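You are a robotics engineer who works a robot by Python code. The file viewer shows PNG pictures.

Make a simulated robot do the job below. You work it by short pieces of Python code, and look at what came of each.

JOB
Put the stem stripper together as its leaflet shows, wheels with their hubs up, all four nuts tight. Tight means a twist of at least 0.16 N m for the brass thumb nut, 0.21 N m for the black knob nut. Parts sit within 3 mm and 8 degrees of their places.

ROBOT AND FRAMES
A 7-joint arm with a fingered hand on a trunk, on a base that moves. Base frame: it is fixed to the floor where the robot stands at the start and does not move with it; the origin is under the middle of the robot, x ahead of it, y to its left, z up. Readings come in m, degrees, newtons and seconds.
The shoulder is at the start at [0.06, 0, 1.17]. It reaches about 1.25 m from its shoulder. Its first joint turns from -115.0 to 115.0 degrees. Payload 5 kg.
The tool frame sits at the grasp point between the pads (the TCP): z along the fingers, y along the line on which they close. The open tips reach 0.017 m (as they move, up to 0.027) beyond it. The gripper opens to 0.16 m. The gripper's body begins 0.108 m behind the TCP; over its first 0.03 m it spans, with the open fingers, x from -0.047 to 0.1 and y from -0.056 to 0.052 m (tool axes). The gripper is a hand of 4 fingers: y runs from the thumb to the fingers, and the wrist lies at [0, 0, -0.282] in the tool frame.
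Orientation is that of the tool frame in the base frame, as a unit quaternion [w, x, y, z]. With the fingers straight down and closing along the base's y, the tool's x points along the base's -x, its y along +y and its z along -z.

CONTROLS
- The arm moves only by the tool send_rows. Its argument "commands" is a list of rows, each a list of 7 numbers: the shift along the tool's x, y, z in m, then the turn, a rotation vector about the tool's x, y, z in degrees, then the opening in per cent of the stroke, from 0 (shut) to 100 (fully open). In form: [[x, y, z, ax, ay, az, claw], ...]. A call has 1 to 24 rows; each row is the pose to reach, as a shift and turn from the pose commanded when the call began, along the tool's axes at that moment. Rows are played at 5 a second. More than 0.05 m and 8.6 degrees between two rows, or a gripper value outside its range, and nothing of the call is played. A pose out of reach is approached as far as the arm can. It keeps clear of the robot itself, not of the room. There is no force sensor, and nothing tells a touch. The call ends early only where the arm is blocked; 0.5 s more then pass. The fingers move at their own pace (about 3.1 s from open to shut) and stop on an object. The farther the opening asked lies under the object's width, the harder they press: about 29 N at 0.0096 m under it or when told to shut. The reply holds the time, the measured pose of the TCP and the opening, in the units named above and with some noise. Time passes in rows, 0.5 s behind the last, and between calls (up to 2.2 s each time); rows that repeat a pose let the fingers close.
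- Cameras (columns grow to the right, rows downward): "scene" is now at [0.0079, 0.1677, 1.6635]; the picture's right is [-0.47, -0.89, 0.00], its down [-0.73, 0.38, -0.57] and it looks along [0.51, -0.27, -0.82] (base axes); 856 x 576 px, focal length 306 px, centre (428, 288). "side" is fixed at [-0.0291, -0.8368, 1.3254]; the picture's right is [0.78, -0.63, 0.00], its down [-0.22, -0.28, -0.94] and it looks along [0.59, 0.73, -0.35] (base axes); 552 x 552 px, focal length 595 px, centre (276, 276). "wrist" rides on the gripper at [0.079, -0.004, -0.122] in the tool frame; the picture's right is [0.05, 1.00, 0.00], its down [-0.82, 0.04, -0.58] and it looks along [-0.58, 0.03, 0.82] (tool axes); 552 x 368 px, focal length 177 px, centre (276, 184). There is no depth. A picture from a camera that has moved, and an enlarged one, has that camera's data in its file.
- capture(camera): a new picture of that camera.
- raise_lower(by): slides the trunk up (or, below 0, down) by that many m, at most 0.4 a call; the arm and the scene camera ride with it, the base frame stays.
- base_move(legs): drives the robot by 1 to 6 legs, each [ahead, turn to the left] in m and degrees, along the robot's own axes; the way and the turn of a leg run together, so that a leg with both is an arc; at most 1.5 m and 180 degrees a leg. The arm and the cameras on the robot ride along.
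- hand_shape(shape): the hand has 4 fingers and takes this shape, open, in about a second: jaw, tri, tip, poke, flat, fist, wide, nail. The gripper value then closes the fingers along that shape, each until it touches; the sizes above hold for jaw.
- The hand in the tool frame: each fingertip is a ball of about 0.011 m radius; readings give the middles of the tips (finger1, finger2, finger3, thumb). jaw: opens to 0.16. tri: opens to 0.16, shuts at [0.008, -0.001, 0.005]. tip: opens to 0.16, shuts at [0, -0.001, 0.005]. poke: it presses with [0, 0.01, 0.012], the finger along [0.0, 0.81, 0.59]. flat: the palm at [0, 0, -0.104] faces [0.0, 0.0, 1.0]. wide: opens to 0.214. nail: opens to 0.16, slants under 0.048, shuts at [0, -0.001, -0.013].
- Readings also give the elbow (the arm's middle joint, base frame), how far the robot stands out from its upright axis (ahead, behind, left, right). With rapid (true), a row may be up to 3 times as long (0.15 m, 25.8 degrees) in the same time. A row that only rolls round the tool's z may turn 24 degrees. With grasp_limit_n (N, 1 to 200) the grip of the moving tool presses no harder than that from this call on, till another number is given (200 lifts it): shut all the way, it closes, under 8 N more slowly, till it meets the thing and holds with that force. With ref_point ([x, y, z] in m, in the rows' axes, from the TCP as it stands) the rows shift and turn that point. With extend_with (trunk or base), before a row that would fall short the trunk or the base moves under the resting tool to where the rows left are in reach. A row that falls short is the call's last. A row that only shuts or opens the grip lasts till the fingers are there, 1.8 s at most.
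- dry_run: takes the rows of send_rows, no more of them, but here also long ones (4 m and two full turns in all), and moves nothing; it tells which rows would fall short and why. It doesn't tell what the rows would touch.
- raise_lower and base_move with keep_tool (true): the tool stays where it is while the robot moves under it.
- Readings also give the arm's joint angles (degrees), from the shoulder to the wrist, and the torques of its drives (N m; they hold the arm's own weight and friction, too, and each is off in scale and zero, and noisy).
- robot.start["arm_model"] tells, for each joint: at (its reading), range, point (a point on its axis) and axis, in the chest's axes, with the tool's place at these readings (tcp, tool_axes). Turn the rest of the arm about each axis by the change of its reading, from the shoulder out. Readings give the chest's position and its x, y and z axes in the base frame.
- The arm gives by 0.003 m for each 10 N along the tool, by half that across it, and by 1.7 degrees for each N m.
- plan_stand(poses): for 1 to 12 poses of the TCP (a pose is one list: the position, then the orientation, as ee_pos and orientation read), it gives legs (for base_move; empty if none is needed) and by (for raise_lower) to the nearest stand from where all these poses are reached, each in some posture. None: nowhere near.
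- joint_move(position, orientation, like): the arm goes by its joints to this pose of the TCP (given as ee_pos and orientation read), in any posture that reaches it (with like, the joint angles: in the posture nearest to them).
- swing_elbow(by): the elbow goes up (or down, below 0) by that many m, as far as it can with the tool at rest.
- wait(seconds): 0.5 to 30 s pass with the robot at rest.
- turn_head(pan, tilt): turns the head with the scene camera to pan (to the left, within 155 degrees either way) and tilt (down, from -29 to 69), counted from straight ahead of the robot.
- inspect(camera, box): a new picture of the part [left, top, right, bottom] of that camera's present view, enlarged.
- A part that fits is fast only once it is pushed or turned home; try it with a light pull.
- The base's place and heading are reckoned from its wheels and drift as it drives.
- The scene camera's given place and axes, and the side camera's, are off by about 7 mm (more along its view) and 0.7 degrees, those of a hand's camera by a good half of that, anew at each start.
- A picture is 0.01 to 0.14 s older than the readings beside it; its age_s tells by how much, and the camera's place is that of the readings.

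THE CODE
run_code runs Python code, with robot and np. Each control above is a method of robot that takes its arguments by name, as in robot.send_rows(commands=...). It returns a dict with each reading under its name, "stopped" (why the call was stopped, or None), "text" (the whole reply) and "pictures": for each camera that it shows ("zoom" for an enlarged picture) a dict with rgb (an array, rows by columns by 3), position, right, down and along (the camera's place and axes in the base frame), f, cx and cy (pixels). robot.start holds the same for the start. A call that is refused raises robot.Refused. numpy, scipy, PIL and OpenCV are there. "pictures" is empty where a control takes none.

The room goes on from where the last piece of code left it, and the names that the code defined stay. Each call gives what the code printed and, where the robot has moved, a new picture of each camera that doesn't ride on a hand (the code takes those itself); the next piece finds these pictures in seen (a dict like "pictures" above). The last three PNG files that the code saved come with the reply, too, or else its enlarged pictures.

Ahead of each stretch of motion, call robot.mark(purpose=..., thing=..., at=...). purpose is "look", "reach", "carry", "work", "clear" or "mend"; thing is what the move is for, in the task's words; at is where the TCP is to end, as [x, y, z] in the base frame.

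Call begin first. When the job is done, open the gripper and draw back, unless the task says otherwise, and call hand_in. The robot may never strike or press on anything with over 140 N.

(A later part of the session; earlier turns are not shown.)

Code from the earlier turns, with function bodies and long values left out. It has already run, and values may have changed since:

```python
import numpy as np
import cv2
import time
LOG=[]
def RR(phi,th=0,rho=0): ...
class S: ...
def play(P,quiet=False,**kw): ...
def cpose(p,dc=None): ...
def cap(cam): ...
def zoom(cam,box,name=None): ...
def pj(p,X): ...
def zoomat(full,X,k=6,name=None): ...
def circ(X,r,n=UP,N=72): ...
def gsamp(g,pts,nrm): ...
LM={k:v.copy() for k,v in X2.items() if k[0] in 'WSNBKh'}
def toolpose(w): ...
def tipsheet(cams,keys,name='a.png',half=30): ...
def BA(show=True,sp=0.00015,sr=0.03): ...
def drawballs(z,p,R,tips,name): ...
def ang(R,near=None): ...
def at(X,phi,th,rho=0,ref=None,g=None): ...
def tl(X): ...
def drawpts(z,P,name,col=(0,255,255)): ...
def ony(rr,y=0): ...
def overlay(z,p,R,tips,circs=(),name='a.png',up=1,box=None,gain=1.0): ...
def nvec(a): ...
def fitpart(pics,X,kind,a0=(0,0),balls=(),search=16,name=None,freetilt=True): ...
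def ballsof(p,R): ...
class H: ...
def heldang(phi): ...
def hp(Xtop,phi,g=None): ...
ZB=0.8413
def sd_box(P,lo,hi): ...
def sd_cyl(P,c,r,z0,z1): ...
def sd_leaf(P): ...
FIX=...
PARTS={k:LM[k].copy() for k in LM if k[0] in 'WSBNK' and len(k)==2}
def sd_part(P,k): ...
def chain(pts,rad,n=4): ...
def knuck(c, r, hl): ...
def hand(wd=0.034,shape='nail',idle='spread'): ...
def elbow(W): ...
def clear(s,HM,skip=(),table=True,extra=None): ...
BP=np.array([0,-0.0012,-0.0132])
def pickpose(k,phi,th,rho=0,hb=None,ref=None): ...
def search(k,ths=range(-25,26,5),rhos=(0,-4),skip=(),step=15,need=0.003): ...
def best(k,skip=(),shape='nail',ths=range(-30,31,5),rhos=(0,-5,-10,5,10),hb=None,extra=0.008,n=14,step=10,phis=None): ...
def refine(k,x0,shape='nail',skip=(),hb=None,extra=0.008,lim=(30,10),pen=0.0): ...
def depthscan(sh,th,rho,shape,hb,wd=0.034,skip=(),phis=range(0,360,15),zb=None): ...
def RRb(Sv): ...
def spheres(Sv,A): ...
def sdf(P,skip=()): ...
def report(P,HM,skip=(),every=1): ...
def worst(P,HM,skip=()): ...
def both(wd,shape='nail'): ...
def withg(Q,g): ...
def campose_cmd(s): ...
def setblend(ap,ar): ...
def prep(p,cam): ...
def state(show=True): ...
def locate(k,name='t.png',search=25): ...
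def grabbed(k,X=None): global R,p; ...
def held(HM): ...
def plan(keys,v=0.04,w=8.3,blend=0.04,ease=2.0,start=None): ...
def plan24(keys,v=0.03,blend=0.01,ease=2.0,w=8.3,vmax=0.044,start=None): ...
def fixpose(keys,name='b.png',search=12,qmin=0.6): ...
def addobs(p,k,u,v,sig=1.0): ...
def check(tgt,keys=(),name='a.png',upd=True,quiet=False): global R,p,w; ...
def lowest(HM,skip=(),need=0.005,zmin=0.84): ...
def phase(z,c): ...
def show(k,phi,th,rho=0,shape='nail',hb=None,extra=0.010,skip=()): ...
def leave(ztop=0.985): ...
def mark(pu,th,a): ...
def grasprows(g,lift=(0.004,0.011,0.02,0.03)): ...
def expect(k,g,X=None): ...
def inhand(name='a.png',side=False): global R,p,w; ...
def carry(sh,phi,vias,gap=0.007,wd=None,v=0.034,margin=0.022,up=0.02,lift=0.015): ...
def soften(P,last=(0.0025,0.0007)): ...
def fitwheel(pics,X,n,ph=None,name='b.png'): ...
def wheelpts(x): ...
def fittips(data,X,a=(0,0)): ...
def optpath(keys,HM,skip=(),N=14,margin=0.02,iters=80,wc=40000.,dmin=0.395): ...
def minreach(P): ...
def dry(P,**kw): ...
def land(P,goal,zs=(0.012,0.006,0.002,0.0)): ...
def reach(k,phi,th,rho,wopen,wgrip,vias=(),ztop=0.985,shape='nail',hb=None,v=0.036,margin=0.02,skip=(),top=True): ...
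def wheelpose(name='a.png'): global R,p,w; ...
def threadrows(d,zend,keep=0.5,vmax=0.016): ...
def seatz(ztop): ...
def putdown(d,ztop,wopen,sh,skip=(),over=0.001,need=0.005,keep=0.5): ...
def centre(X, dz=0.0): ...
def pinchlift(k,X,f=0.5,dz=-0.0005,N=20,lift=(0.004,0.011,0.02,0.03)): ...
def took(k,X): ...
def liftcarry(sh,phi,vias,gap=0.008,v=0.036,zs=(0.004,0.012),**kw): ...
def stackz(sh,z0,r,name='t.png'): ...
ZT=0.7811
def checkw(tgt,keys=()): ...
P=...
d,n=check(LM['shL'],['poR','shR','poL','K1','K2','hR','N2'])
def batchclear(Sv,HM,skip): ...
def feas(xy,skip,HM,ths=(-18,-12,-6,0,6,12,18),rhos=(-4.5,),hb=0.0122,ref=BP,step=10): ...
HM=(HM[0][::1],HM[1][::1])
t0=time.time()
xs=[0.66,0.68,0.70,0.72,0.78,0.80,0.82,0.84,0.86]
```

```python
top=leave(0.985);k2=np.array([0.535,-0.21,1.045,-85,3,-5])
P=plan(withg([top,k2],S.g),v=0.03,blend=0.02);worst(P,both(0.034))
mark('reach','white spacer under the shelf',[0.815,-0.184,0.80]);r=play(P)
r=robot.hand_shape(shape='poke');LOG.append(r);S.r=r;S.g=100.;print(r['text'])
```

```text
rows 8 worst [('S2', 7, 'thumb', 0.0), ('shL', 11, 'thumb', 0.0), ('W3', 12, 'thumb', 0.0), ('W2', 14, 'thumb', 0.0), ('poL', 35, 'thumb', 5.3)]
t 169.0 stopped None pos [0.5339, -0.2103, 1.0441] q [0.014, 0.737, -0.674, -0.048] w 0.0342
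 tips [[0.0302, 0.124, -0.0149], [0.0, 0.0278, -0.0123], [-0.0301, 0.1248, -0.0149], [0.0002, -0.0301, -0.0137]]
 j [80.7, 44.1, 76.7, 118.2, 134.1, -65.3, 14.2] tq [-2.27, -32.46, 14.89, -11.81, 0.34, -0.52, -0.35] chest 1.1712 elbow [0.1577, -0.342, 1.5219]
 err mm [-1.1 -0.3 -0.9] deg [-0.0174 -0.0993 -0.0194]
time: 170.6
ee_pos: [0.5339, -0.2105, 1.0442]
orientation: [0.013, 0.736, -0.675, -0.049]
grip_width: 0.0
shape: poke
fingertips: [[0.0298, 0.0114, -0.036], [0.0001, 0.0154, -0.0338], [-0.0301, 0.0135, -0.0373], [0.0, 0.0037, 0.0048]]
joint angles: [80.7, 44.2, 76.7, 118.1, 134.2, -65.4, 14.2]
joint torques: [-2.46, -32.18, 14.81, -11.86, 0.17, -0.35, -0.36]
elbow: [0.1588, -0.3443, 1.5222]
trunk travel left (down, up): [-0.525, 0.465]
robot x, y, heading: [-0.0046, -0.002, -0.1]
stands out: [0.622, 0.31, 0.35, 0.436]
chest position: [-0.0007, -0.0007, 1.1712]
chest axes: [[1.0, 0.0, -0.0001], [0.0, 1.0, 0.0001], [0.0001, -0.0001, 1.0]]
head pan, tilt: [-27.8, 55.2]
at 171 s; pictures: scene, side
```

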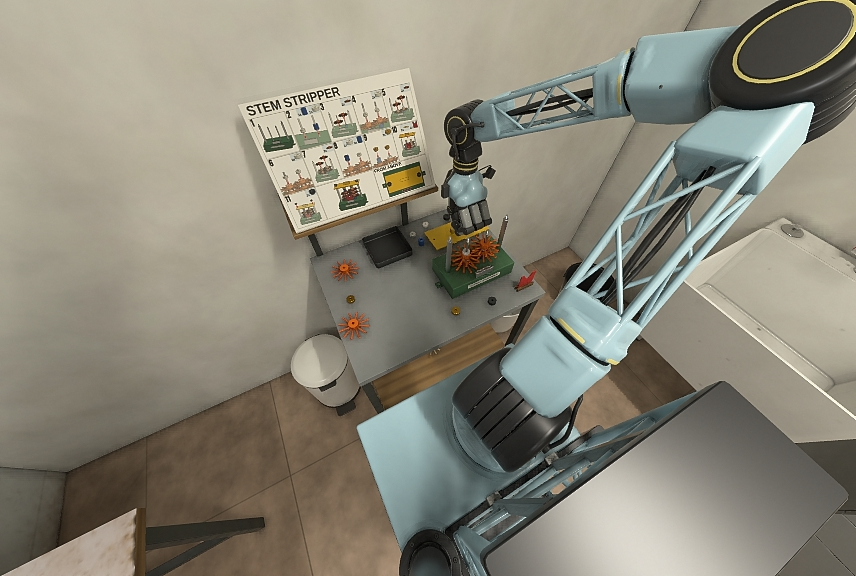

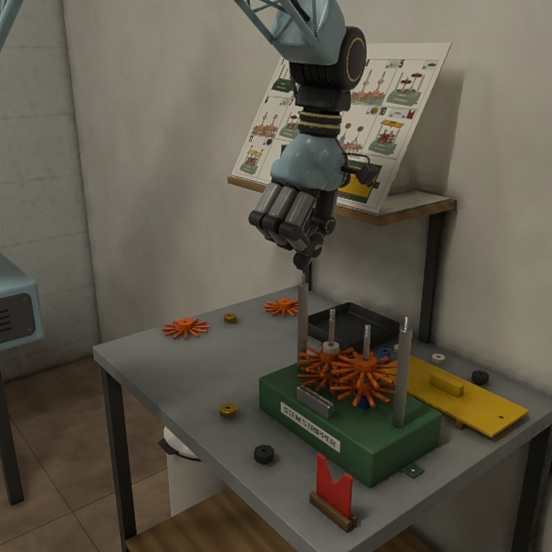

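```python
w,p,R=state();tips=S.r['fingertips']
zd=zoom('side',[215,150,375,310]);overlay(zd,p,R,tips,[],'a.png',1,None,1.6);overlay(w,p,R,tips,[],'b.png',1);zs=zoom('scene',[400,160,543,256]);overlay(zs,p,R,tips,[],'c.png',1)
```

```text
cmd [  0.535  -0.21    1.045 -85.      3.     -5.   ] read-cmd mm [-1.   1.1 -0.1] deg [ 0.02  0.09 -0.19]
at 171 s; pictures: a.png, b.png, c.png
```

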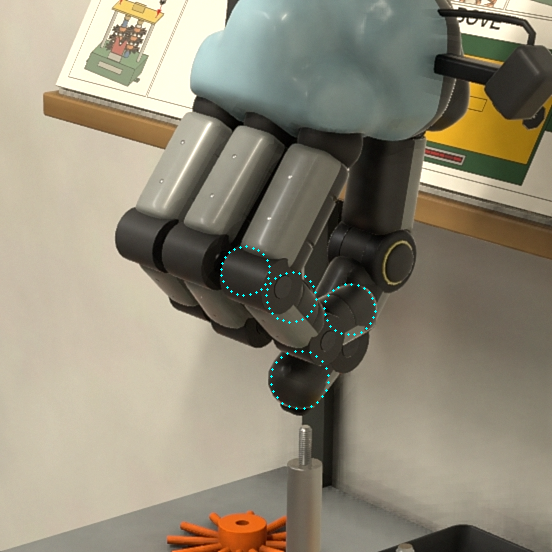

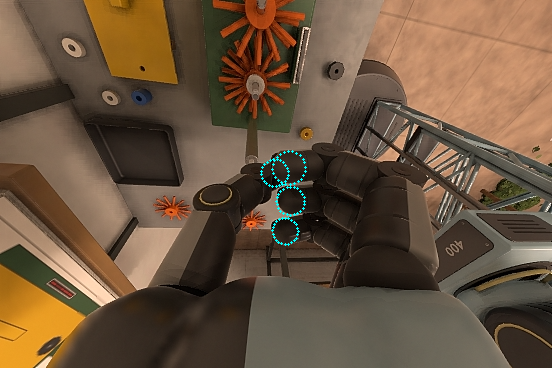

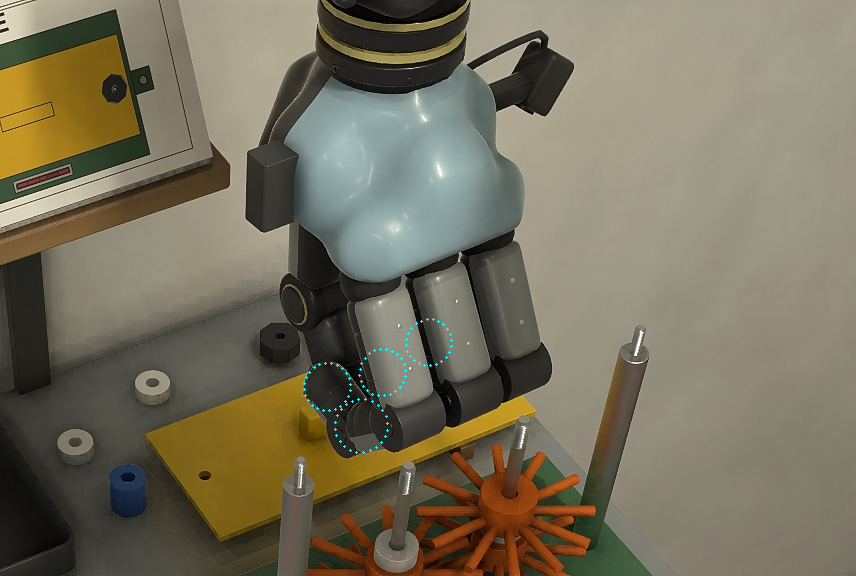

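```python
import inspect as _ins, time
names=[k for k,v in globals().items() if callable(v) and getattr(v,'__module__',None) in ('__main__',None,globals().get('__name__')) and hasattr(v,'__code__')]
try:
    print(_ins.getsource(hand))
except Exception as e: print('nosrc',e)
ps=cap('scene'); pd=cap('side'); pw=cap('wrist')
print(type(ps), ps.keys())
from PIL import Image
Image.fromarray(ps['rgb']).save('a.png'); Image.fromarray(pd['rgb']).save('b.png'); Image.fromarray(pw['rgb']).save('t.png')
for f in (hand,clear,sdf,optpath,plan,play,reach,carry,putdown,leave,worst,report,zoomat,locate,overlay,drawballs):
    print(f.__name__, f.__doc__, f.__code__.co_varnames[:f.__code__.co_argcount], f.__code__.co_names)
```

```text
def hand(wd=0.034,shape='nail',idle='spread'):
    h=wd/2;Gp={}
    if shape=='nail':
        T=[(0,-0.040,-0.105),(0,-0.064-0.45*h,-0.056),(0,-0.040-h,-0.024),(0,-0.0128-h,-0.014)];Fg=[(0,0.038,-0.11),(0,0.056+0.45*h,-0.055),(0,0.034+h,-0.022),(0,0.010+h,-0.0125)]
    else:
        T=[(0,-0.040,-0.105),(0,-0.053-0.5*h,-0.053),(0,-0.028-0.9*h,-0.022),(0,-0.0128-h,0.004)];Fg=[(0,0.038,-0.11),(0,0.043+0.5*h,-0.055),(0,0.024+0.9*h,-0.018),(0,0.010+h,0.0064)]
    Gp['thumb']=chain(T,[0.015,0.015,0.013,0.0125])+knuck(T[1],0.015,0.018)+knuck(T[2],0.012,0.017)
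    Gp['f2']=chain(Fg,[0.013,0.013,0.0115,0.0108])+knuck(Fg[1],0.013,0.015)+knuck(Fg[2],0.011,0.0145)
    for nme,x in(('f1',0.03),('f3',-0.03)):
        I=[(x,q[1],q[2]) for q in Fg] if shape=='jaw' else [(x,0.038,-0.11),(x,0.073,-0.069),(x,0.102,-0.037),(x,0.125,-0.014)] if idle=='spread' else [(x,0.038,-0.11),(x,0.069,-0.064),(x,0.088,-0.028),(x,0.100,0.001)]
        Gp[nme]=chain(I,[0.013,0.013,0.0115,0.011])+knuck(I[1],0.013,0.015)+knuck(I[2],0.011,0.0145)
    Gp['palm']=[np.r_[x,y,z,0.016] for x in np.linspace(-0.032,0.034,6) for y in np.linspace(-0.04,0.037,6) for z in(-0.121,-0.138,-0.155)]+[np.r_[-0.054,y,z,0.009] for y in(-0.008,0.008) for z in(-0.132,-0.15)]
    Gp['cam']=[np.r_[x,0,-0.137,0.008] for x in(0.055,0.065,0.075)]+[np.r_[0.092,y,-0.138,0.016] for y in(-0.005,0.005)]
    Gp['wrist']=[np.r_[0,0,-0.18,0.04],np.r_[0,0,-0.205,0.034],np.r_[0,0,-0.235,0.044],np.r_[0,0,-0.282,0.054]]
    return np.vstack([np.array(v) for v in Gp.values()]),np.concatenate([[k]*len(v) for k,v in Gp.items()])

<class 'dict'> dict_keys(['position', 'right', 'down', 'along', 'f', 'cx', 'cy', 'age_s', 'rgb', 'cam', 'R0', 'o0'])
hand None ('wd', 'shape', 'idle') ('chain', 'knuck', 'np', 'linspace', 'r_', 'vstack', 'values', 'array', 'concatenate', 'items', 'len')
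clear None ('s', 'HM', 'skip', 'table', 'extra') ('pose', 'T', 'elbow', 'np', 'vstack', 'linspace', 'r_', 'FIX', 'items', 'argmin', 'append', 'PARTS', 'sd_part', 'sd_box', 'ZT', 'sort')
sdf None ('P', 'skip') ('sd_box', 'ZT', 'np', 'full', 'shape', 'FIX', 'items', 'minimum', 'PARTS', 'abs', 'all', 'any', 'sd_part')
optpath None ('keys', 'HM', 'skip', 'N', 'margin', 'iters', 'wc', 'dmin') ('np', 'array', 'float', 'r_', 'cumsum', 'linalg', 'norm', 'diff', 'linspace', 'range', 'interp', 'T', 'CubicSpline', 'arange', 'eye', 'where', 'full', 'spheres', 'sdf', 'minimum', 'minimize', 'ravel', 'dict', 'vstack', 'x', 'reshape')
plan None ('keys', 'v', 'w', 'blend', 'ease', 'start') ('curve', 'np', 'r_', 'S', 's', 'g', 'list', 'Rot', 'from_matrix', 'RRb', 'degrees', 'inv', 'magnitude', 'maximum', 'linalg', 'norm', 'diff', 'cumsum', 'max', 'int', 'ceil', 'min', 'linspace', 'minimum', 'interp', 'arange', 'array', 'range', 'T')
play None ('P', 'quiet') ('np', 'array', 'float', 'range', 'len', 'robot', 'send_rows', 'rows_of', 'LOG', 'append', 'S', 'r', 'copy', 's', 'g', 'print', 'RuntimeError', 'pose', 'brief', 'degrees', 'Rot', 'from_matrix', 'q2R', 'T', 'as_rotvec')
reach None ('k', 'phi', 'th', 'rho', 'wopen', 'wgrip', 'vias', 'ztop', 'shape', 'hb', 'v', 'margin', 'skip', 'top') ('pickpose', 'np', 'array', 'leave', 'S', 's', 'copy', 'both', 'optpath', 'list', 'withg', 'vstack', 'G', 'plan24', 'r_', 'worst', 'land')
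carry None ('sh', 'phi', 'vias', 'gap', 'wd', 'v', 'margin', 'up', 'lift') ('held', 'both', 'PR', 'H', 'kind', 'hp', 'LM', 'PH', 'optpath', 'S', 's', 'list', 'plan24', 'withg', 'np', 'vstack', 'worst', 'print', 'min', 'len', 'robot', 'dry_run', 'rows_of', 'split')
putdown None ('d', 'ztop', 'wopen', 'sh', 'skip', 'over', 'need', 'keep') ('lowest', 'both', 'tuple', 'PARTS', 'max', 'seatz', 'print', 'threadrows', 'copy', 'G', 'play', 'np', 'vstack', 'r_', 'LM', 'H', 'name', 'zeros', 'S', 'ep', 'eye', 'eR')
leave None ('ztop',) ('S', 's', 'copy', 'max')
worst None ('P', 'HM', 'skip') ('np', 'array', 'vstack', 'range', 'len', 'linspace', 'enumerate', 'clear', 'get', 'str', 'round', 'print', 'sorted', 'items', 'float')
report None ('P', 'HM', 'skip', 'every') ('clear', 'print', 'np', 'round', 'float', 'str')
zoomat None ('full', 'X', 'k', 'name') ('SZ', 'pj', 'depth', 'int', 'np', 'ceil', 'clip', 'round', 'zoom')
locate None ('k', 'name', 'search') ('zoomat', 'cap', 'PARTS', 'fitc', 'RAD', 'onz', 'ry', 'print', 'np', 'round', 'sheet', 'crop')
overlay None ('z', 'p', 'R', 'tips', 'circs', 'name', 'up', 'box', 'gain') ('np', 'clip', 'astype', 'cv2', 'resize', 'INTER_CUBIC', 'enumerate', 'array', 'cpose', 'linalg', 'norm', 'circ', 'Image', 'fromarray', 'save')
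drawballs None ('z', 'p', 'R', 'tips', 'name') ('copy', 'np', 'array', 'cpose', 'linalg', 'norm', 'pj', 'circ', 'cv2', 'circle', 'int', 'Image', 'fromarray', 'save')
at 171 s; pictures: a.png, b.png, t.png
```

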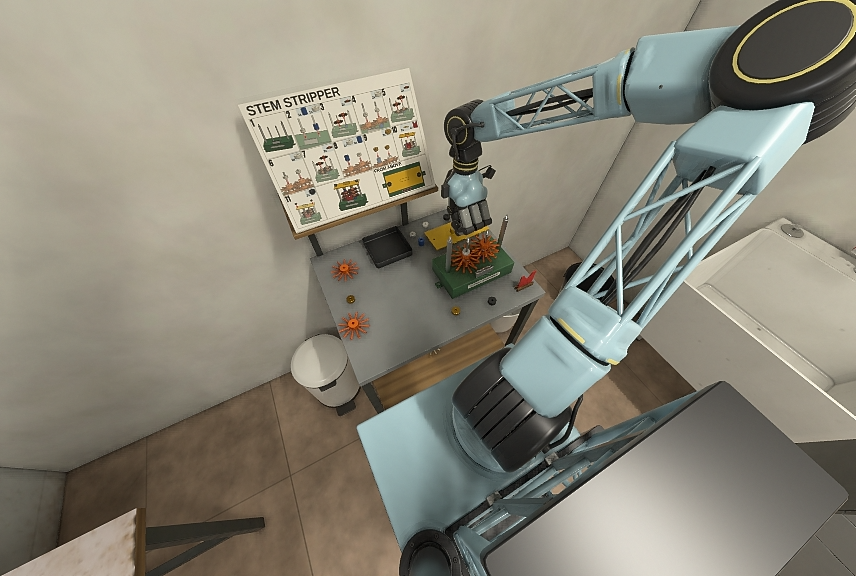

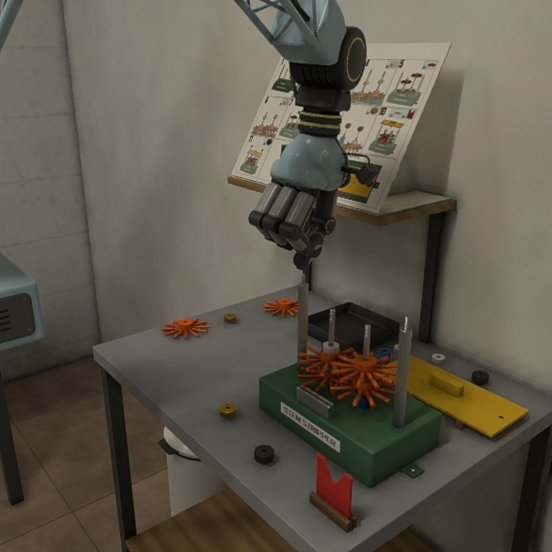

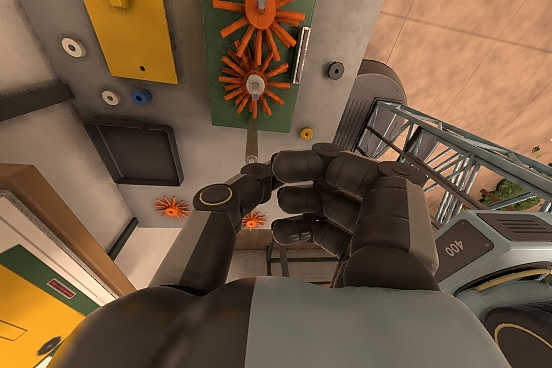

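```python
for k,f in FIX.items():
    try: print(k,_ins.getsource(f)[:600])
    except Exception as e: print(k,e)
w=cap('wrist'); z=zoomat(w,np.array([0.79,-0.2,0.79]),k=3,name='a.png')
z2=zoomat(cap('side'),np.array([0.79,-0.2,0.79]),k=4,name='b.png')
print(S.r['text'])
```

```text
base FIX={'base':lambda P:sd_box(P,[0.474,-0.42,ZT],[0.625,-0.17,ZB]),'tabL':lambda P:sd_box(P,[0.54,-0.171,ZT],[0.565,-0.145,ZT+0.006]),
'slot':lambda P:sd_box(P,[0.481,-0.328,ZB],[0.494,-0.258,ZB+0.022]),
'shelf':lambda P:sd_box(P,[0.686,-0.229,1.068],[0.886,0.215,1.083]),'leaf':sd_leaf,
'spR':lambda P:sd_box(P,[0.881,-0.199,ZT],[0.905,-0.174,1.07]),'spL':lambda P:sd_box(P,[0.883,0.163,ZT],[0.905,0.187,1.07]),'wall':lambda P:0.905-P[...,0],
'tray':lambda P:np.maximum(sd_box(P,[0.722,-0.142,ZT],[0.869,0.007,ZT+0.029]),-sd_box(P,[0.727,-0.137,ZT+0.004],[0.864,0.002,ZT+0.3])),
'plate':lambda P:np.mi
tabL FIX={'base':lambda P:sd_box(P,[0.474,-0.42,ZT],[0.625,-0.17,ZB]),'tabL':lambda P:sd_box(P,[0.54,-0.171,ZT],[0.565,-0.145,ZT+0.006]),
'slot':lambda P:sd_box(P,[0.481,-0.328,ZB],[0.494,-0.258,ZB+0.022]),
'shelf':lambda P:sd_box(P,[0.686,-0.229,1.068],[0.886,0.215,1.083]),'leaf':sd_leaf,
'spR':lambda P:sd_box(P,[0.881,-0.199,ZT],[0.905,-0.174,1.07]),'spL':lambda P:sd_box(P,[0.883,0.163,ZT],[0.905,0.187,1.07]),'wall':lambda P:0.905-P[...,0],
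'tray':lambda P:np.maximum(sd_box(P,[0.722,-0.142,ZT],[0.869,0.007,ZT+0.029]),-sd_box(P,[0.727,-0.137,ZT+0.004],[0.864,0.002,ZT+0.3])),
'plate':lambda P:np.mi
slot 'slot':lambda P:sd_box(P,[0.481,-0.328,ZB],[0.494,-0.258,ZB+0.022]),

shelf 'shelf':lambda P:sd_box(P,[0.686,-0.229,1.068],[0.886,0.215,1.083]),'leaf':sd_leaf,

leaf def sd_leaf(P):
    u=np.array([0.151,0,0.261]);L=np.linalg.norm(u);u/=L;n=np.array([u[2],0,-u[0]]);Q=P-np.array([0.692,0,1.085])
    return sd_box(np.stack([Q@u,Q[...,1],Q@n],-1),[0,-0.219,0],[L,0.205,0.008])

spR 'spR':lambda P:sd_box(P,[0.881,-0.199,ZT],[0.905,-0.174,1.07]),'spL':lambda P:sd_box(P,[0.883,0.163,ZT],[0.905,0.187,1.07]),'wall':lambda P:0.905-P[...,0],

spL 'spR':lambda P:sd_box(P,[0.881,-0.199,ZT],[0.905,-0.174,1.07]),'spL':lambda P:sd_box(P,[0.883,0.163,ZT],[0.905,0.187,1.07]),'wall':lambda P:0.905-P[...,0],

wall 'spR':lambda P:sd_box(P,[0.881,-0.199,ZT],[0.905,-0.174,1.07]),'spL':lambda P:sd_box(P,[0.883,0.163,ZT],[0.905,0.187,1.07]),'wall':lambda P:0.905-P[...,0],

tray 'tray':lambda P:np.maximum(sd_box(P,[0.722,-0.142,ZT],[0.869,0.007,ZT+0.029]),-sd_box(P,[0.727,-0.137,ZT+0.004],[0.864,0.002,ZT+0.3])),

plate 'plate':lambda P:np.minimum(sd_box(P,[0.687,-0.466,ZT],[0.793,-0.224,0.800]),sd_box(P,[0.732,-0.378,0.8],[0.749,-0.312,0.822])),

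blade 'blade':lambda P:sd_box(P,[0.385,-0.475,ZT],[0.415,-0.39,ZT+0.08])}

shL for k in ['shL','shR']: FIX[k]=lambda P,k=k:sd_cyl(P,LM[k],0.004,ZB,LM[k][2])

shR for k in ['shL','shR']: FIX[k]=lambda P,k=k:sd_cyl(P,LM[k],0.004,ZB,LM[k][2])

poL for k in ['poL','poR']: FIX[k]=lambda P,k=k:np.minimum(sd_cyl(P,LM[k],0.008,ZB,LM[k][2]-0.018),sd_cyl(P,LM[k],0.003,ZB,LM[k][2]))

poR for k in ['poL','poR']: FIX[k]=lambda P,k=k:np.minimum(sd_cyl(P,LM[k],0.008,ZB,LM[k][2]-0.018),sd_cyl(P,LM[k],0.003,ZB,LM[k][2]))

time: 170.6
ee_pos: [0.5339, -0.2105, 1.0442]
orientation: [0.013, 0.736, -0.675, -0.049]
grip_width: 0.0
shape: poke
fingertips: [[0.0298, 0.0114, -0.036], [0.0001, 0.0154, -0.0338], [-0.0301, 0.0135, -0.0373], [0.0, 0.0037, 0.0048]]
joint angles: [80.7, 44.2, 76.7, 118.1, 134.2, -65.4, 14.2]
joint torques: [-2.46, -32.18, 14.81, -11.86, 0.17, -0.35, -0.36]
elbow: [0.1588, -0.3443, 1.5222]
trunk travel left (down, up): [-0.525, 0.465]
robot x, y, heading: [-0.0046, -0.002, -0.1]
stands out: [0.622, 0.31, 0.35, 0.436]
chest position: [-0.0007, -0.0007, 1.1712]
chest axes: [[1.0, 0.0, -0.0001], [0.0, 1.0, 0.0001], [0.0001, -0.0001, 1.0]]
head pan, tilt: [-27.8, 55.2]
at 171 s; pictures: a.png, b.png
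```

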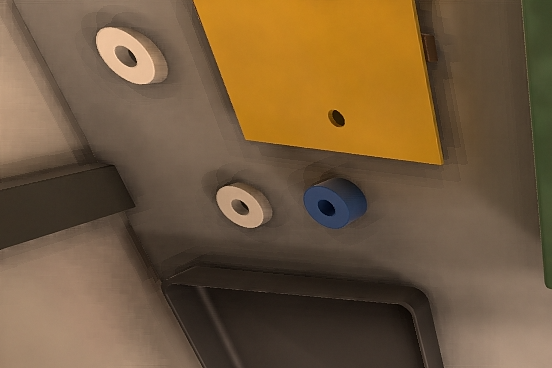

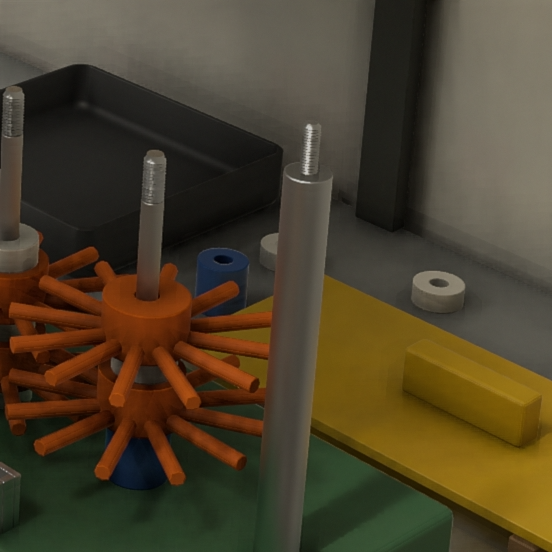

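```python
PK=np.array([0,0.0037,0.0048])
def poke():
    Gp={}
    T=[(0,-0.040,-0.105),(0,-0.042,-0.050),(0,-0.0205,-0.0135),tuple(PK)]
    Gp['thumb']=chain(T,[0.015,0.015,0.013,0.0125])+knuck(T[1],0.015,0.018)+knuck(T[2],0.012,0.017)
    for nme,x in(('f1',0.03),('fm',0.0),('f3',-0.03)):
        I=[(x,0.038,-0.11),(x,0.070,-0.064),(x,0.043,-0.030),(x,0.013,-0.035)]
        Gp[nme]=chain(I,[0.013,0.013,0.0115,0.011])+knuck(I[1],0.013,0.015)+knuck(I[2],0.011,0.0145)
    A,lab=hand();m=np.isin(lab,['palm','cam','wrist'])
    return np.vstack([np.array(v) for v in Gp.values()]+[A[m]]),np.concatenate([[k]*len(v) for k,v in Gp.items()]+[lab[m]])
HP=poke()
def drawHM(z,p,R,HM,name,labs=None,up=1):
    im=(255*(z['rgb']/255.)**0.7).astype('uint8');im=cv2.resize(im,None,fx=up,fy=up,interpolation=cv2.INTER_CUBIC);o,_=cpose(z)
    for a,l in zip(*HM):
        if a[3]<0.009 or (labs and l not in labs): continue
        X=p+R@a[:3];n=X-o;n/=np.linalg.norm(n)
        for q in pj(z,circ(X,a[3],n,20)):
            if np.all(np.abs(q)<5000): cv2.circle(im,(int(q[0]*up),int(q[1]*up)),0,(0,255,255) if l=='thumb' else (255,255,0),-1)
    Image.fromarray(im).save(name)
w,p,R=state()
drawHM(w,p,R,HP,'a.png',labs=('thumb','f1'),up=2)
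z=zoomat(cap('side'),p+R@[0,0,-0.05],k=4);drawHM(z,p,R,HP,'b.png',labs=('thumb','f1','f3'))
for shp in('nail','tip'): best('B2',skip=('S5','S6'),shape=shp,n=5,hb=0.018)
```

```text
cmd [  0.535  -0.21    1.045 -85.      3.     -5.   ] read-cmd mm [-1.   1.1 -0.1] deg [ 0.02  0.09 -0.19]
B2 nail (70, -25, -10) [(np.float64(1.4), 'shelf', 'fore'), (np.float64(1.8), 'plate', 'f2'), (np.float64(9.2), 'spR', 'f1')]
B2 nail (100, -30, -10) [(np.float64(-1.6), 'spR', 'f3'), (np.float64(1.3), 'plate', 'thumb'), (np.float64(8.3), 'wall', 'f3')]
B2 nail (270, 30, -10) [(np.float64(-3.2), 'base', 'f1'), (np.float64(6.9), 'leaf', 'fore'), (np.float64(9.2), 'shelf', 'fore')]
B2 nail (240, 25, 0) [(np.float64(-4.5), 'plate', 'thumb'), (np.float64(-2.0), 'table', 'f1'), (np.float64(-0.8), 'shelf', 'fore')]
B2 nail (40, -25, -10) [(np.float64(-5.9), 'tray', 'thumb'), (np.float64(-4.0), 'plate', 'f2'), (np.float64(-1.3), 'shelf', 'wrist')]
B2 tip (70, -25, -10) [(np.float64(7.8), 'plate', 'f2'), (np.float64(9.2), 'shelf', 'wrist'), (np.float64(16.2), 'spR', 'f1')]
B2 tip (100, -20, -10) [(np.float64(3.7), 'spR', 'f3'), (np.float64(5.0), 'plate', 'thumb'), (np.float64(5.7), 'shelf', 'fore')]
B2 tip (240, 25, 5) [(np.float64(2.0), 'plate', 'thumb'), (np.float64(2.0), 'base', 'f1'), (np.float64(3.9), 'shelf', 'wrist')]
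B2 tip (270, 30, -10) [(np.float64(-0.0), 'base', 'f1'), (np.float64(9.5), 'plate', 'thumb'), (np.float64(14.5), 'leaf', 'fore')]
B2 tip (300, 25, 5) [(np.float64(-1.3), 'base', 'f3'), (np.float64(-0.5), 'leaf', 'fore'), (np.float64(1.3), 'plate', 'f2')]
at 171 s; pictures: a.png, b.png
```

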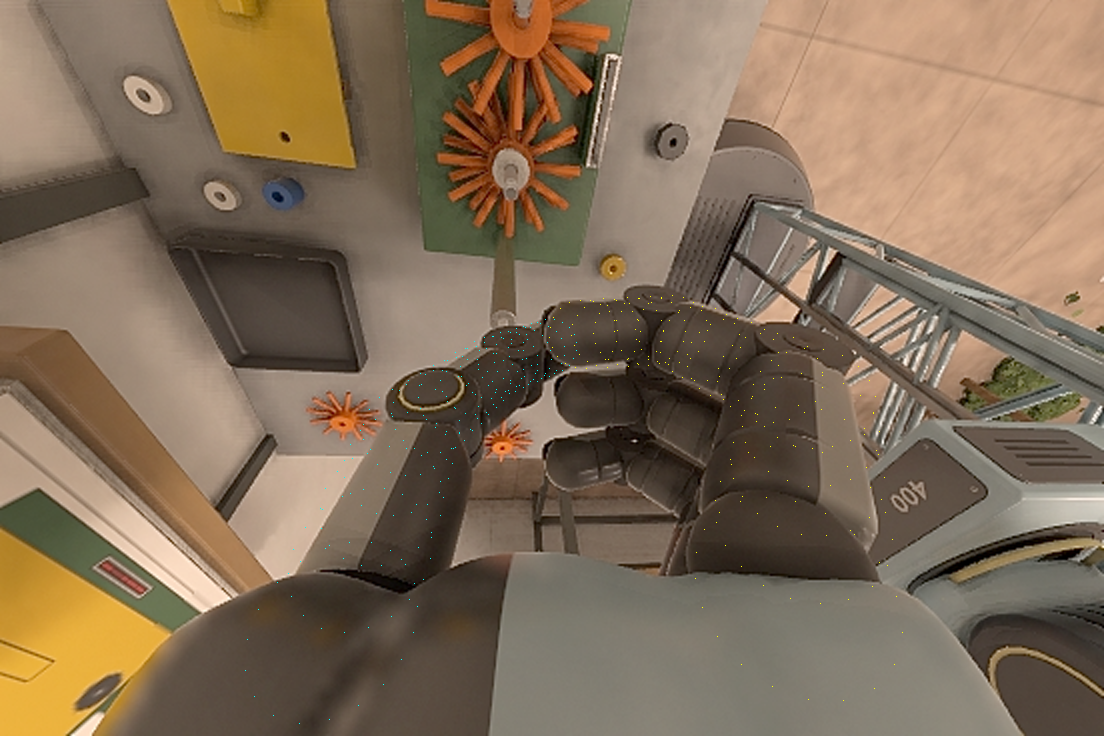

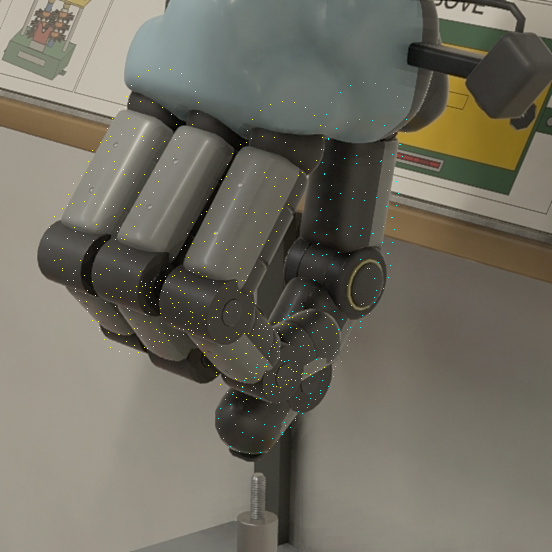

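```python
X=p+R@PK;z=zoomat(cap('side'),X,k=12)
im=(255*(z['rgb']/255.)**0.55).astype('uint8');o,_=cpose(z);n=X-o;n/=np.linalg.norm(n)
for q in pj(z,circ(X,0.0125,n,30)): cv2.circle(im,(int(q[0]),int(q[1])),1,(0,255,255),-1)
Image.fromarray(im).save('a.png')
def pk(xy,phi,th,rho,h=0.0218): return np.r_[np.r_[xy[:2],ZT+h]-RR(phi,th,rho)@PK,phi,th,rho]
def scan(pts,skip,phis=range(-180,180,15),ths=range(-45,46,5),rhos=range(-45,26,5),n=12):
    out=[]
    for phi in phis:
        for th in ths:
            for rho in rhos:
                m=9
                for xy in pts:
                    c=clear(pk(xy,phi,th,rho),HP,skip=skip);v=min((o[0]-(0.008 if o[2]=='wrist' else 0.015 if o[2]=='fore' else 0),o[1],o[2]) for o in c)
                    if v[0]<m: m=v[0];wv=v+(tuple(np.round(xy,3)),)
                    if m<0.002: break
                if m>=0.002: out.append((m,phi,th,rho,wv))
    out.sort(key=lambda o:-o[0]);return out
t=time.time()
o5=scan([PARTS['S5'][:2],(0.79,-0.165),(0.757,-0.1615),(0.725,-0.1615)],('S5',))
print(time.time()-t,len(o5))
def top(o,n=20):
    sp=[]
    for q in o:
        if any(abs((q[1]-a+180)%360-180)<20 and abs(q[2]-b)<11 and abs(q[3]-c)<11 for a,b,c in sp): continue
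        sp.append(q[1:4]);print(round(q[0]*1000,1),q[1:4],q[4][1:3],[float(x) for x in q[4][3]])
        if len(sp)>=n: break
top(o5)
```

```text
28.80177879333496 0
at 171 s; pictures: a.png
```

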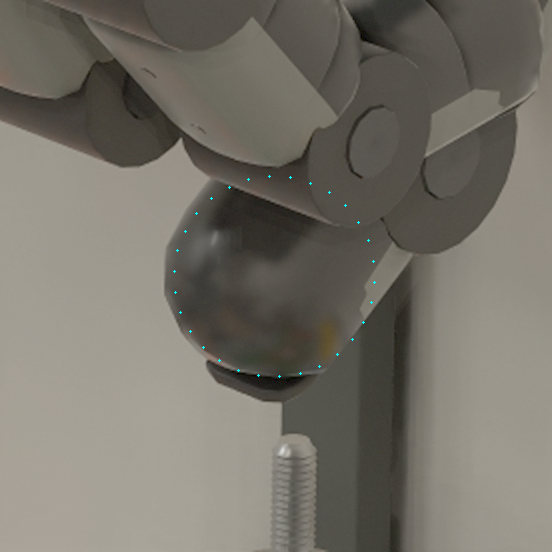

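```python
HPl=HP
def vclear(Sv,HM,skip):
    P,rr=spheres(Sv,HM[0]);lab=np.r_[HM[1],['fore']*8];ex=np.where(lab=='wrist',0.006,0)+np.where(lab=='fore',0.008,0)
    d=sdf(P,tuple(skip)+('table',))-rr-ex
    dt=P[...,2]-ZT-rr;dt=np.where(lab=='thumb',1,dt)
    return np.minimum(d,dt).min(1)
Gd=np.array([(a,b,c) for a in range(-180,180,15) for b in range(-50,51,5) for c in range(-50,26,5)],float)
def gridc(xy,skip,h=0.0218):
    Rm=RRb(np.c_[np.zeros((len(Gd),3)),Gd]);Sv=np.c_[np.r_[xy[:2],ZT+h]-Rm@PK,Gd]
    return np.concatenate([vclear(Sv[i:i+800],HP,skip) for i in range(0,len(Sv),800)])
def topg(c,xy,skip,n=8,h=0.0218):
    sp=[]
    for i in np.argsort(-c):
        q=Gd[i]
        if any(abs((q[0]-a+180)%360-180)<25 and abs(q[1]-b)<16 and abs(q[2]-cc)<16 for a,b,cc in sp): continue
        sp.append(q);print('  ',round(c[i]*1000,1),q,[(round(float(o[0])*1000,1),o[1],str(o[2])) for o in clear(pk(xy,*q,h=h),HP,skip=skip)[:3]])
        if len(sp)>=n: break
t=time.time();CG={}
for xy in [(0.8153,-0.1835),(0.757,-0.1615),(0.725,-0.1615)]:
    CG[xy]=gridc(np.array(xy),('S5',));print(xy,time.time()-t);topg(CG[xy],np.array(xy),('S5',))
```

```text
(0.8153, -0.1835) 12.048848628997803
   14.6 [-150.   25.  -30.] [(14.6, 'S6', 'thumb'), (14.6, 'B2', 'f1'), (16.0, 'plate', 'f1')]
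   8.1 [-120.   35.  -20.] [(8.1, 'plate', 'f1'), (10.0, 'B2', 'f1'), (16.5, 'wall', 'palm')]
   7.6 [ 45. -35. -20.] [(7.6, 'tray', 'thumb'), (8.3, 'plate', 'f3'), (10.7, 'B2', 'f3')]
   7.5 [ 45. -30.  15.] [(7.5, 'spR', 'f1'), (7.7, 'S6', 'f3'), (8.5, 'plate', 'f3')]
   6.3 [-180.    5.  -35.] [(6.3, 'plate', 'thumb'), (16.8, 'S6', 'thumb'), (23.8, 'B2', 'f1')]
   5.7 [120. -25. -25.] [(5.7, 'spR', 'fm'), (6.1, 'plate', 'thumb'), (6.4, 'B2', 'thumb')]
   4.9 [-180.   25.  -30.] [(4.9, 'plate', 'thumb'), (8.7, 'B2', 'f1'), (22.3, 'tray', 'f1')]
   4.7 [ 75. -40.  -5.] [(4.7, 'B2', 'thumb'), (5.7, 'S6', 'f3'), (10.1, 'plate', 'f3')]
(0.757, -0.1615) 25.512035608291626
   6.4 [105.  15. -25.] [(6.4, 'B2', 'thumb'), (6.7, 'tray', 'thumb'), (14.4, 'shelf', 'wrist')]
   6.0 [105. -10. -35.] [(6.0, 'B2', 'thumb'), (7.0, 'tray', 'thumb'), (23.0, 'poL', 'wrist')]
   5.5 [ 90. -30. -15.] [(6.3, 'B2', 'f3'), (6.4, 'tray', 'thumb'), (13.2, 'plate', 'f3')]
   4.7 [-90.  25.  25.] [(4.7, 'B2', 'thumb'), (7.0, 'tray', 'thumb'), (11.3, 'table', 'f1')]
   4.1 [105. -30. -35.] [(4.1, 'B2', 'f3'), (7.0, 'tray', 'thumb'), (14.7, 'plate', 'f3')]
   2.8 [ 90. -35.   5.] [(2.8, 'B2', 'f3'), (7.0, 'tray', 'thumb'), (8.5, 'plate', 'f3')]
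   2.7 [-90.  35.   5.] [(2.7, 'B2', 'f1'), (7.0, 'tray', 'thumb'), (8.5, 'plate', 'f1')]
   2.0 [135.  30. -10.] [(2.0, 'tray', 'f1'), (2.9, 'B2', 'thumb'), (15.7, 'shelf', 'wrist')]
(0.725, -0.1615) 37.335262060165405
   7.0 [165.  25.   5.] [(7.0, 'tray', 'thumb'), (18.5, 'shelf', 'wrist'), (19.9, 'B2', 'thumb')]
   7.0 [105.  10. -25.] [(7.0, 'tray', 'thumb'), (14.7, 'base', 'thumb'), (19.4, 'poL', 'wrist')]
   7.0 [105. -30. -25.] [(7.0, 'tray', 'thumb'), (9.6, 'B2', 'f3'), (16.6, 'plate', 'f3')]
   7.0 [165.   5. -30.] [(7.0, 'tray', 'thumb'), (8.8, 'plate', 'thumb'), (10.1, 'B2', 'thumb')]
   7.0 [-165.   25.   10.] [(7.0, 'tray', 'thumb'), (7.6, 'poL', 'cam'), (13.7, 'W3', 'cam')]
   7.0 [150. -20. -30.] [(7.0, 'tray', 'thumb'), (7.3, 'plate', 'thumb'), (12.2, 'B2', 'f3')]
   7.0 [105. -10. -30.] [(7.0, 'tray', 'thumb'), (11.9, 'base', 'thumb'), (16.6, 'W3', 'palm')]
   7.0 [135.   5. -30.] [(7.0, 'tray', 'thumb'), (14.7, 'plate', 'thumb'), (17.4, 'W3', 'palm')]
at 171 s; pictures: none, as the robot has not moved
```

```python
Gd=np.array([(a,b,c) for a in range(-190,-59,10) for b in range(-10,46,5) for c in range(-40,21,5)],float)
PARTS0={k:v.copy() for k,v in PARTS.items()}
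def minus_ball(HM):
    A,lab=HM;m=~((lab=='thumb')&(np.linalg.norm(A[:,:3]-PK,axis=1)<0.009));return A[m],lab[m]
t=time.time()
res_={}
for nme,xy,b2,sk in [('B2a',(0.7845,-0.1935),(0.7569,-0.1932),()),('B2b',(0.745,-0.188),(0.7175,-0.185),()),('S5',(0.8153,-0.1835),(0.6,0),('S5',)),('S6',(0.8411,-0.255),(0.6,0),('S5','S6')),('S6b',(0.815,-0.205),(0.6,0),('S5','S6')),('mid',(0.76,-0.184),(0.6,0),('S5','S6')),('out',(0.71,-0.178),(0.6,0),('S5','S6'))]:
    PARTS['B2']=np.r_[b2,0.8062]
    if nme[0]=='B':
        Rm=RRb(np.c_[np.zeros((len(Gd),3)),Gd]);Sv=np.c_[np.r_[xy,ZT+0.022]-Rm@PK,Gd];c=vclear(Sv,minus_ball(HP),sk)
    else: c=gridc(np.array(xy),sk)
    res_[nme]=c;print(nme,round(time.time()-t));topg(c,np.array(xy),sk,n=4)
PARTS['B2']=PARTS0['B2'].copy()
cc=np.min([res_[k] for k in('S5','S6','S6b','mid','out')],0);i=np.argsort(-cc)[:8];print(np.c_[Gd[i],np.array([res_[k][i] for k in res_]).T*1000].round(0))
cc=np.min([res_[k] for k in res_],0);i=np.argsort(-cc)[:8];print(np.c_[Gd[i],np.array([res_[k][i] for k in res_]).T*1000].round(0))
print([(j['range']) for j in robot.start['arm_model']['joints']] if 'joints' in robot.start['arm_model'] else robot.start['arm_model'])
```

```text
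B2a 4
   8.5 [-100.   30.  -10.] [(3.1, 'B2', 'thumb'), (8.3, 'plate', 'f1'), (8.8, 'S5', 'thumb')]
   4.9 [-120.   30.   20.] [(3.1, 'B2', 'thumb'), (5.9, 'plate', 'f1'), (11.2, 'S5', 'thumb')]
   3.4 [-120.   35.  -30.] [(3.1, 'B2', 'thumb'), (3.3, 'plate', 'thumb'), (6.7, 'S5', 'thumb')]
   2.9 [-160.   35.   10.] [(2.5, 'B2', 'thumb'), (2.9, 'tray', 'f1'), (3.9, 'plate', 'thumb')]
B2b 7
   9.9 [-100.   30.  -15.] [(3.2, 'B2', 'thumb'), (10.7, 'plate', 'f1'), (17.9, 'leaf', 'fore')]
   8.4 [-120.   30.   10.] [(3.2, 'B2', 'thumb'), (8.6, 'plate', 'thumb'), (9.6, 'base', 'f1')]
   5.0 [-170.   25.   10.] [(2.9, 'B2', 'thumb'), (5.0, 'tray', 'fm'), (10.6, 'plate', 'thumb')]
   4.0 [-80.  25.   5.] [(3.2, 'B2', 'thumb'), (3.8, 'plate', 'f1'), (15.0, 'leaf', 'fore')]
S5 10
   17.7 [-150.   25.  -25.] [(17.7, 'plate', 'f1'), (18.6, 'S6', 'thumb'), (27.7, 'leaf', 'fore')]
   11.2 [-150.   45.   -5.] [(12.0, 'plate', 'f1'), (14.2, 'table', 'f1'), (19.1, 'tray', 'fm')]
   8.8 [-170.    5.  -35.] [(12.4, 'plate', 'thumb'), (13.1, 'S6', 'thumb'), (16.8, 'leaf', 'fore')]
   8.2 [-120.   30.   -5.] [(12.1, 'plate', 'f1'), (16.2, 'leaf', 'fore'), (17.5, 'shelf', 'fore')]
S6 12
   23.0 [-170.   15.  -20.] [(23.0, 'spR', 'f3'), (23.3, 'K2', 'thumb'), (24.8, 'plate', 'f1')]
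   14.3 [-140.   20.   -5.] [(14.3, 'plate', 'f1'), (21.7, 'wall', 'palm'), (27.6, 'leaf', 'fore')]
   11.6 [-60.  10.  20.] [(11.6, 'plate', 'fm'), (16.9, 'wall', 'thumb'), (18.6, 'K2', 'f1')]
   10.5 [-150.   35.  -30.] [(10.5, 'plate', 'f1'), (16.7, 'K2', 'thumb'), (18.1, 'wall', 'palm')]
S6b 15
   16.2 [-140.   25.  -15.] [(16.2, 'plate', 'f1'), (27.4, 'leaf', 'fore'), (32.7, 'shelf', 'fore')]
   15.2 [-150.   20.  -35.] [(15.6, 'wall', 'palm'), (16.1, 'plate', 'thumb'), (35.7, 'spR', 'f3')]
   8.3 [-110.   30.  -10.] [(8.3, 'plate', 'f1'), (23.4, 'wall', 'palm'), (24.8, 'leaf', 'fore')]
   7.2 [-160.   40.    5.] [(7.2, 'plate', 'thumb'), (11.9, 'tray', 'f1'), (13.4, 'table', 'f1')]
mid 18
   11.5 [-130.   30.   15.] [(11.5, 'plate', 'thumb'), (12.0, 'tray', 'fm'), (15.0, 'table', 'f1')]
   9.5 [-110.   30.  -15.] [(9.5, 'plate', 'thumb'), (22.9, 'leaf', 'fore'), (28.0, 'shelf', 'fore')]
   5.8 [-170.   30.    0.] [(5.8, 'tray', 'f1'), (6.0, 'W3', 'cam'), (6.5, 'plate', 'thumb')]
   3.8 [-140.   30.   -5.] [(3.8, 'plate', 'thumb'), (17.1, 'shelf', 'fore'), (25.5, 'tray', 'fm')]
out 21
   16.0 [-190.   25.    5.] [(16.0, 'tray', 'fm'), (19.8, 'plate', 'thumb'), (20.6, 'poL', 'cam')]
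   12.8 [-140.   10.   20.] [(13.2, 'base', 'f1'), (13.6, 'W3', 'cam'), (13.9, 'tray', 'f3')]
   12.1 [-100.   30.  -15.] [(12.3, 'plate', 'f1'), (17.1, 'base', 'f1'), (20.1, 'shelf', 'fore')]
   8.4 [-130.   25.  -15.] [(8.4, 'plate', 'thumb'), (8.7, 'base', 'f1'), (25.0, 'shelf', 'fore')]
[[-140.   25.  -15.   -2.   -1.    3.   13.   16.    2.    6.]
 [-130.   30.  -15.    1.    1.   13.    8.   11.    3.    2.]
 [-140.   30.  -15.   -2.   -1.   14.   11.   12.    1.    2.]
 [-140.   25.  -20.   -2.   -1.    8.    5.   16.    0.    5.]
 [-100.   35.   -5.    1.    1.    1.    2.    1.    1.   -0.]
 [ -90.   30.    5.   -0.   -0.   -0.    1.   -0.   -0.   -0.]
 [-100.   30.   -5.    6.    6.   -0.   -0.    6.    6.    3.]
 [-140.   30.  -25.   -1.   -4.   12.    4.   12.   -0.    5.]]
[[-130.   30.  -15.    1.    1.   13.    8.   11.    3.    2.]
 [-100.   35.   -5.    1.    1.    1.    2.    1.    1.   -0.]
 [ -90.   30.    5.   -0.   -0.   -0.    1.   -0.   -0.   -0.]
 [-100.   30.   -5.    6.    6.   -0.   -0.    6.    6.    3.]
 [ -80.   30.    5.   -0.   -0.   -1.   -1.   -0.   -0.    4.]
 [-120.   30.  -10.    4.    4.    8.    7.    8.    6.   -1.]
 [-120.   35.  -15.    4.    1.    8.    2.    6.    5.   -1.]
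 [ -90.   30.    0.    3.    3.   -1.    0.    3.    3.    6.]]
{'at': [2.72, 15.46, 17.79, 108.14, -5.6, 57.22, -72.51], 'range': [[-112.0, 112.0], [-18.0, 155.0], [-147.0, 147.0], [2.0, 147.0], [-164.0, 164.0], [-115.0, 115.0], [-172.0, 172.0]], 'point': [[0.0599, -0.0001, -0.0999], [0.0599, -0.0001, 0.0001], [0.0998, -0.002, 0.1444], [0.233, 0.0048, 0.4703], [0.3748, 0.0451, 0.4266], [0.6261, 0.1242, 0.2571], [0.6261, 0.1242, 0.1871]], 'axis': [[0.0001, 0.0001, -1.0], [0.0475, 0.9989, 0.0001], [0.2662, -0.0128, 0.9638], [-0.249, 0.9651, 0.0815], [0.8021, 0.2526, -0.5412], [-0.3008, 0.9537, -0.0005], [0.0004, -0.0004, -1.0]], 'slides': [False, False, False, False, False, False, False], 'tcp': [0.6262, 0.1241, -0.0247], 'tool_axes': [[-1.0, -0.0002, -0.0004], [-0.0002, 1.0, -0.0004], [0.0004, -0.0004, -1.0]]}
at 171 s; pictures: none, as the robot has not moved
```

```python
HMw=both(0.034)
def feas2(xy,skip,phis=range(-200,-39,10),ths=(-10,-5,0,5,10),rho=-3,hb=0.0119,HM=None):
    HM=HM or HMw
    g=np.array([(a,b,rho) for a in phis for b in ths],float);Rm=RRb(np.c_[np.zeros((len(g),3)),g]);Sv=np.c_[np.r_[xy[:2],ZT+hb]-Rm@BP,g]
    P,rr=spheres(Sv,HM[0]);lab=np.r_[HM[1],['fore']*8];ex=np.where(lab=='wrist',0.006,0)+np.where(lab=='fore',0.008,0)
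    c=(sdf(P,tuple(skip)+('table',))-rr-ex).min(1)-0.0002*np.abs(g[:,1]);i=c.argmax();return c[i],g[i],c.reshape(len(phis),-1).max(1)
xs=np.arange(0.56,0.701,0.02)
print('      ',' '.join('%13.2f'%x for x in xs))
for y in np.arange(0.0,-0.201,-0.025):
    print('%6.3f'%y,' '.join('%3d(%4d,%3d)'%(r[0]*1000,r[1][0],r[1][1]) for r in [feas2((x,y),('S5','S6','B2')) for x in xs]))
```

```text
                0.56          0.58          0.60          0.62          0.64          0.66          0.68          0.70
 0.000  59( -80,-10)  56( -60,-10)  36( -60,-10)  24( -50,-10)  12( -40,-10)   7(-170, 10)  -8(-180, 10) -26(-200, 10)
-0.025  55(-120,  0)  45( -70,-10)  36(-120, 10)  24(-130, 10)  19(-180, 10)  11(-180, 10)  -6(-200, 10) -26(-200, 10)
-0.050  51(-130,  0)  38(-140,  5)  37(-140, 10)  35(-150, 10)  30(-180, 10)  12(-190, 10)  -6(-200, 10) -26(-200, 10)
-0.075  28(-130, -5)  28( -90,-10)  20(-140,  5)  19(-150,  5)  18(-160, 10)  11(-180, 10)  -8(-180, 10) -26(-200, 10)
-0.100   8(-120,  5)   9( -90,-10)  13( -90,  0)   7(-150,  5)  10(-160, 10)   8(-170, 10)  -8(-180, 10) -26(-200, 10)
-0.125  -6(-120, -5)   4(-100,  0)  11(-100,  0)   1(-120,  5)   3(-170,  5)   8(-170, 10)  -8(-180, 10) -26(-200, 10)
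-0.150  -9(-100, -5)  -8(-100,-10)  -3(-110, -5)   0(-140,  5)  -3(-170, 10)   4(-180, 10)  -8(-180, 10) -26(-200, 10)
-0.175 -21( -90, -5) -24(-110,  0) -13(-120, -5)  -3(-150,  0)  -3(-160,  5)  -6(-190, 10)  -8(-200, 10) -26(-200, 10)
-0.200 -31(-120,  5) -25(-130,  0) -19(-140,  0) -13(-170,  0) -10(-170,  5)  -8(-170, 10)  -8(-200, 10) -26(-200, 10)
at 171 s; pictures: none, as the robot has not moved
```

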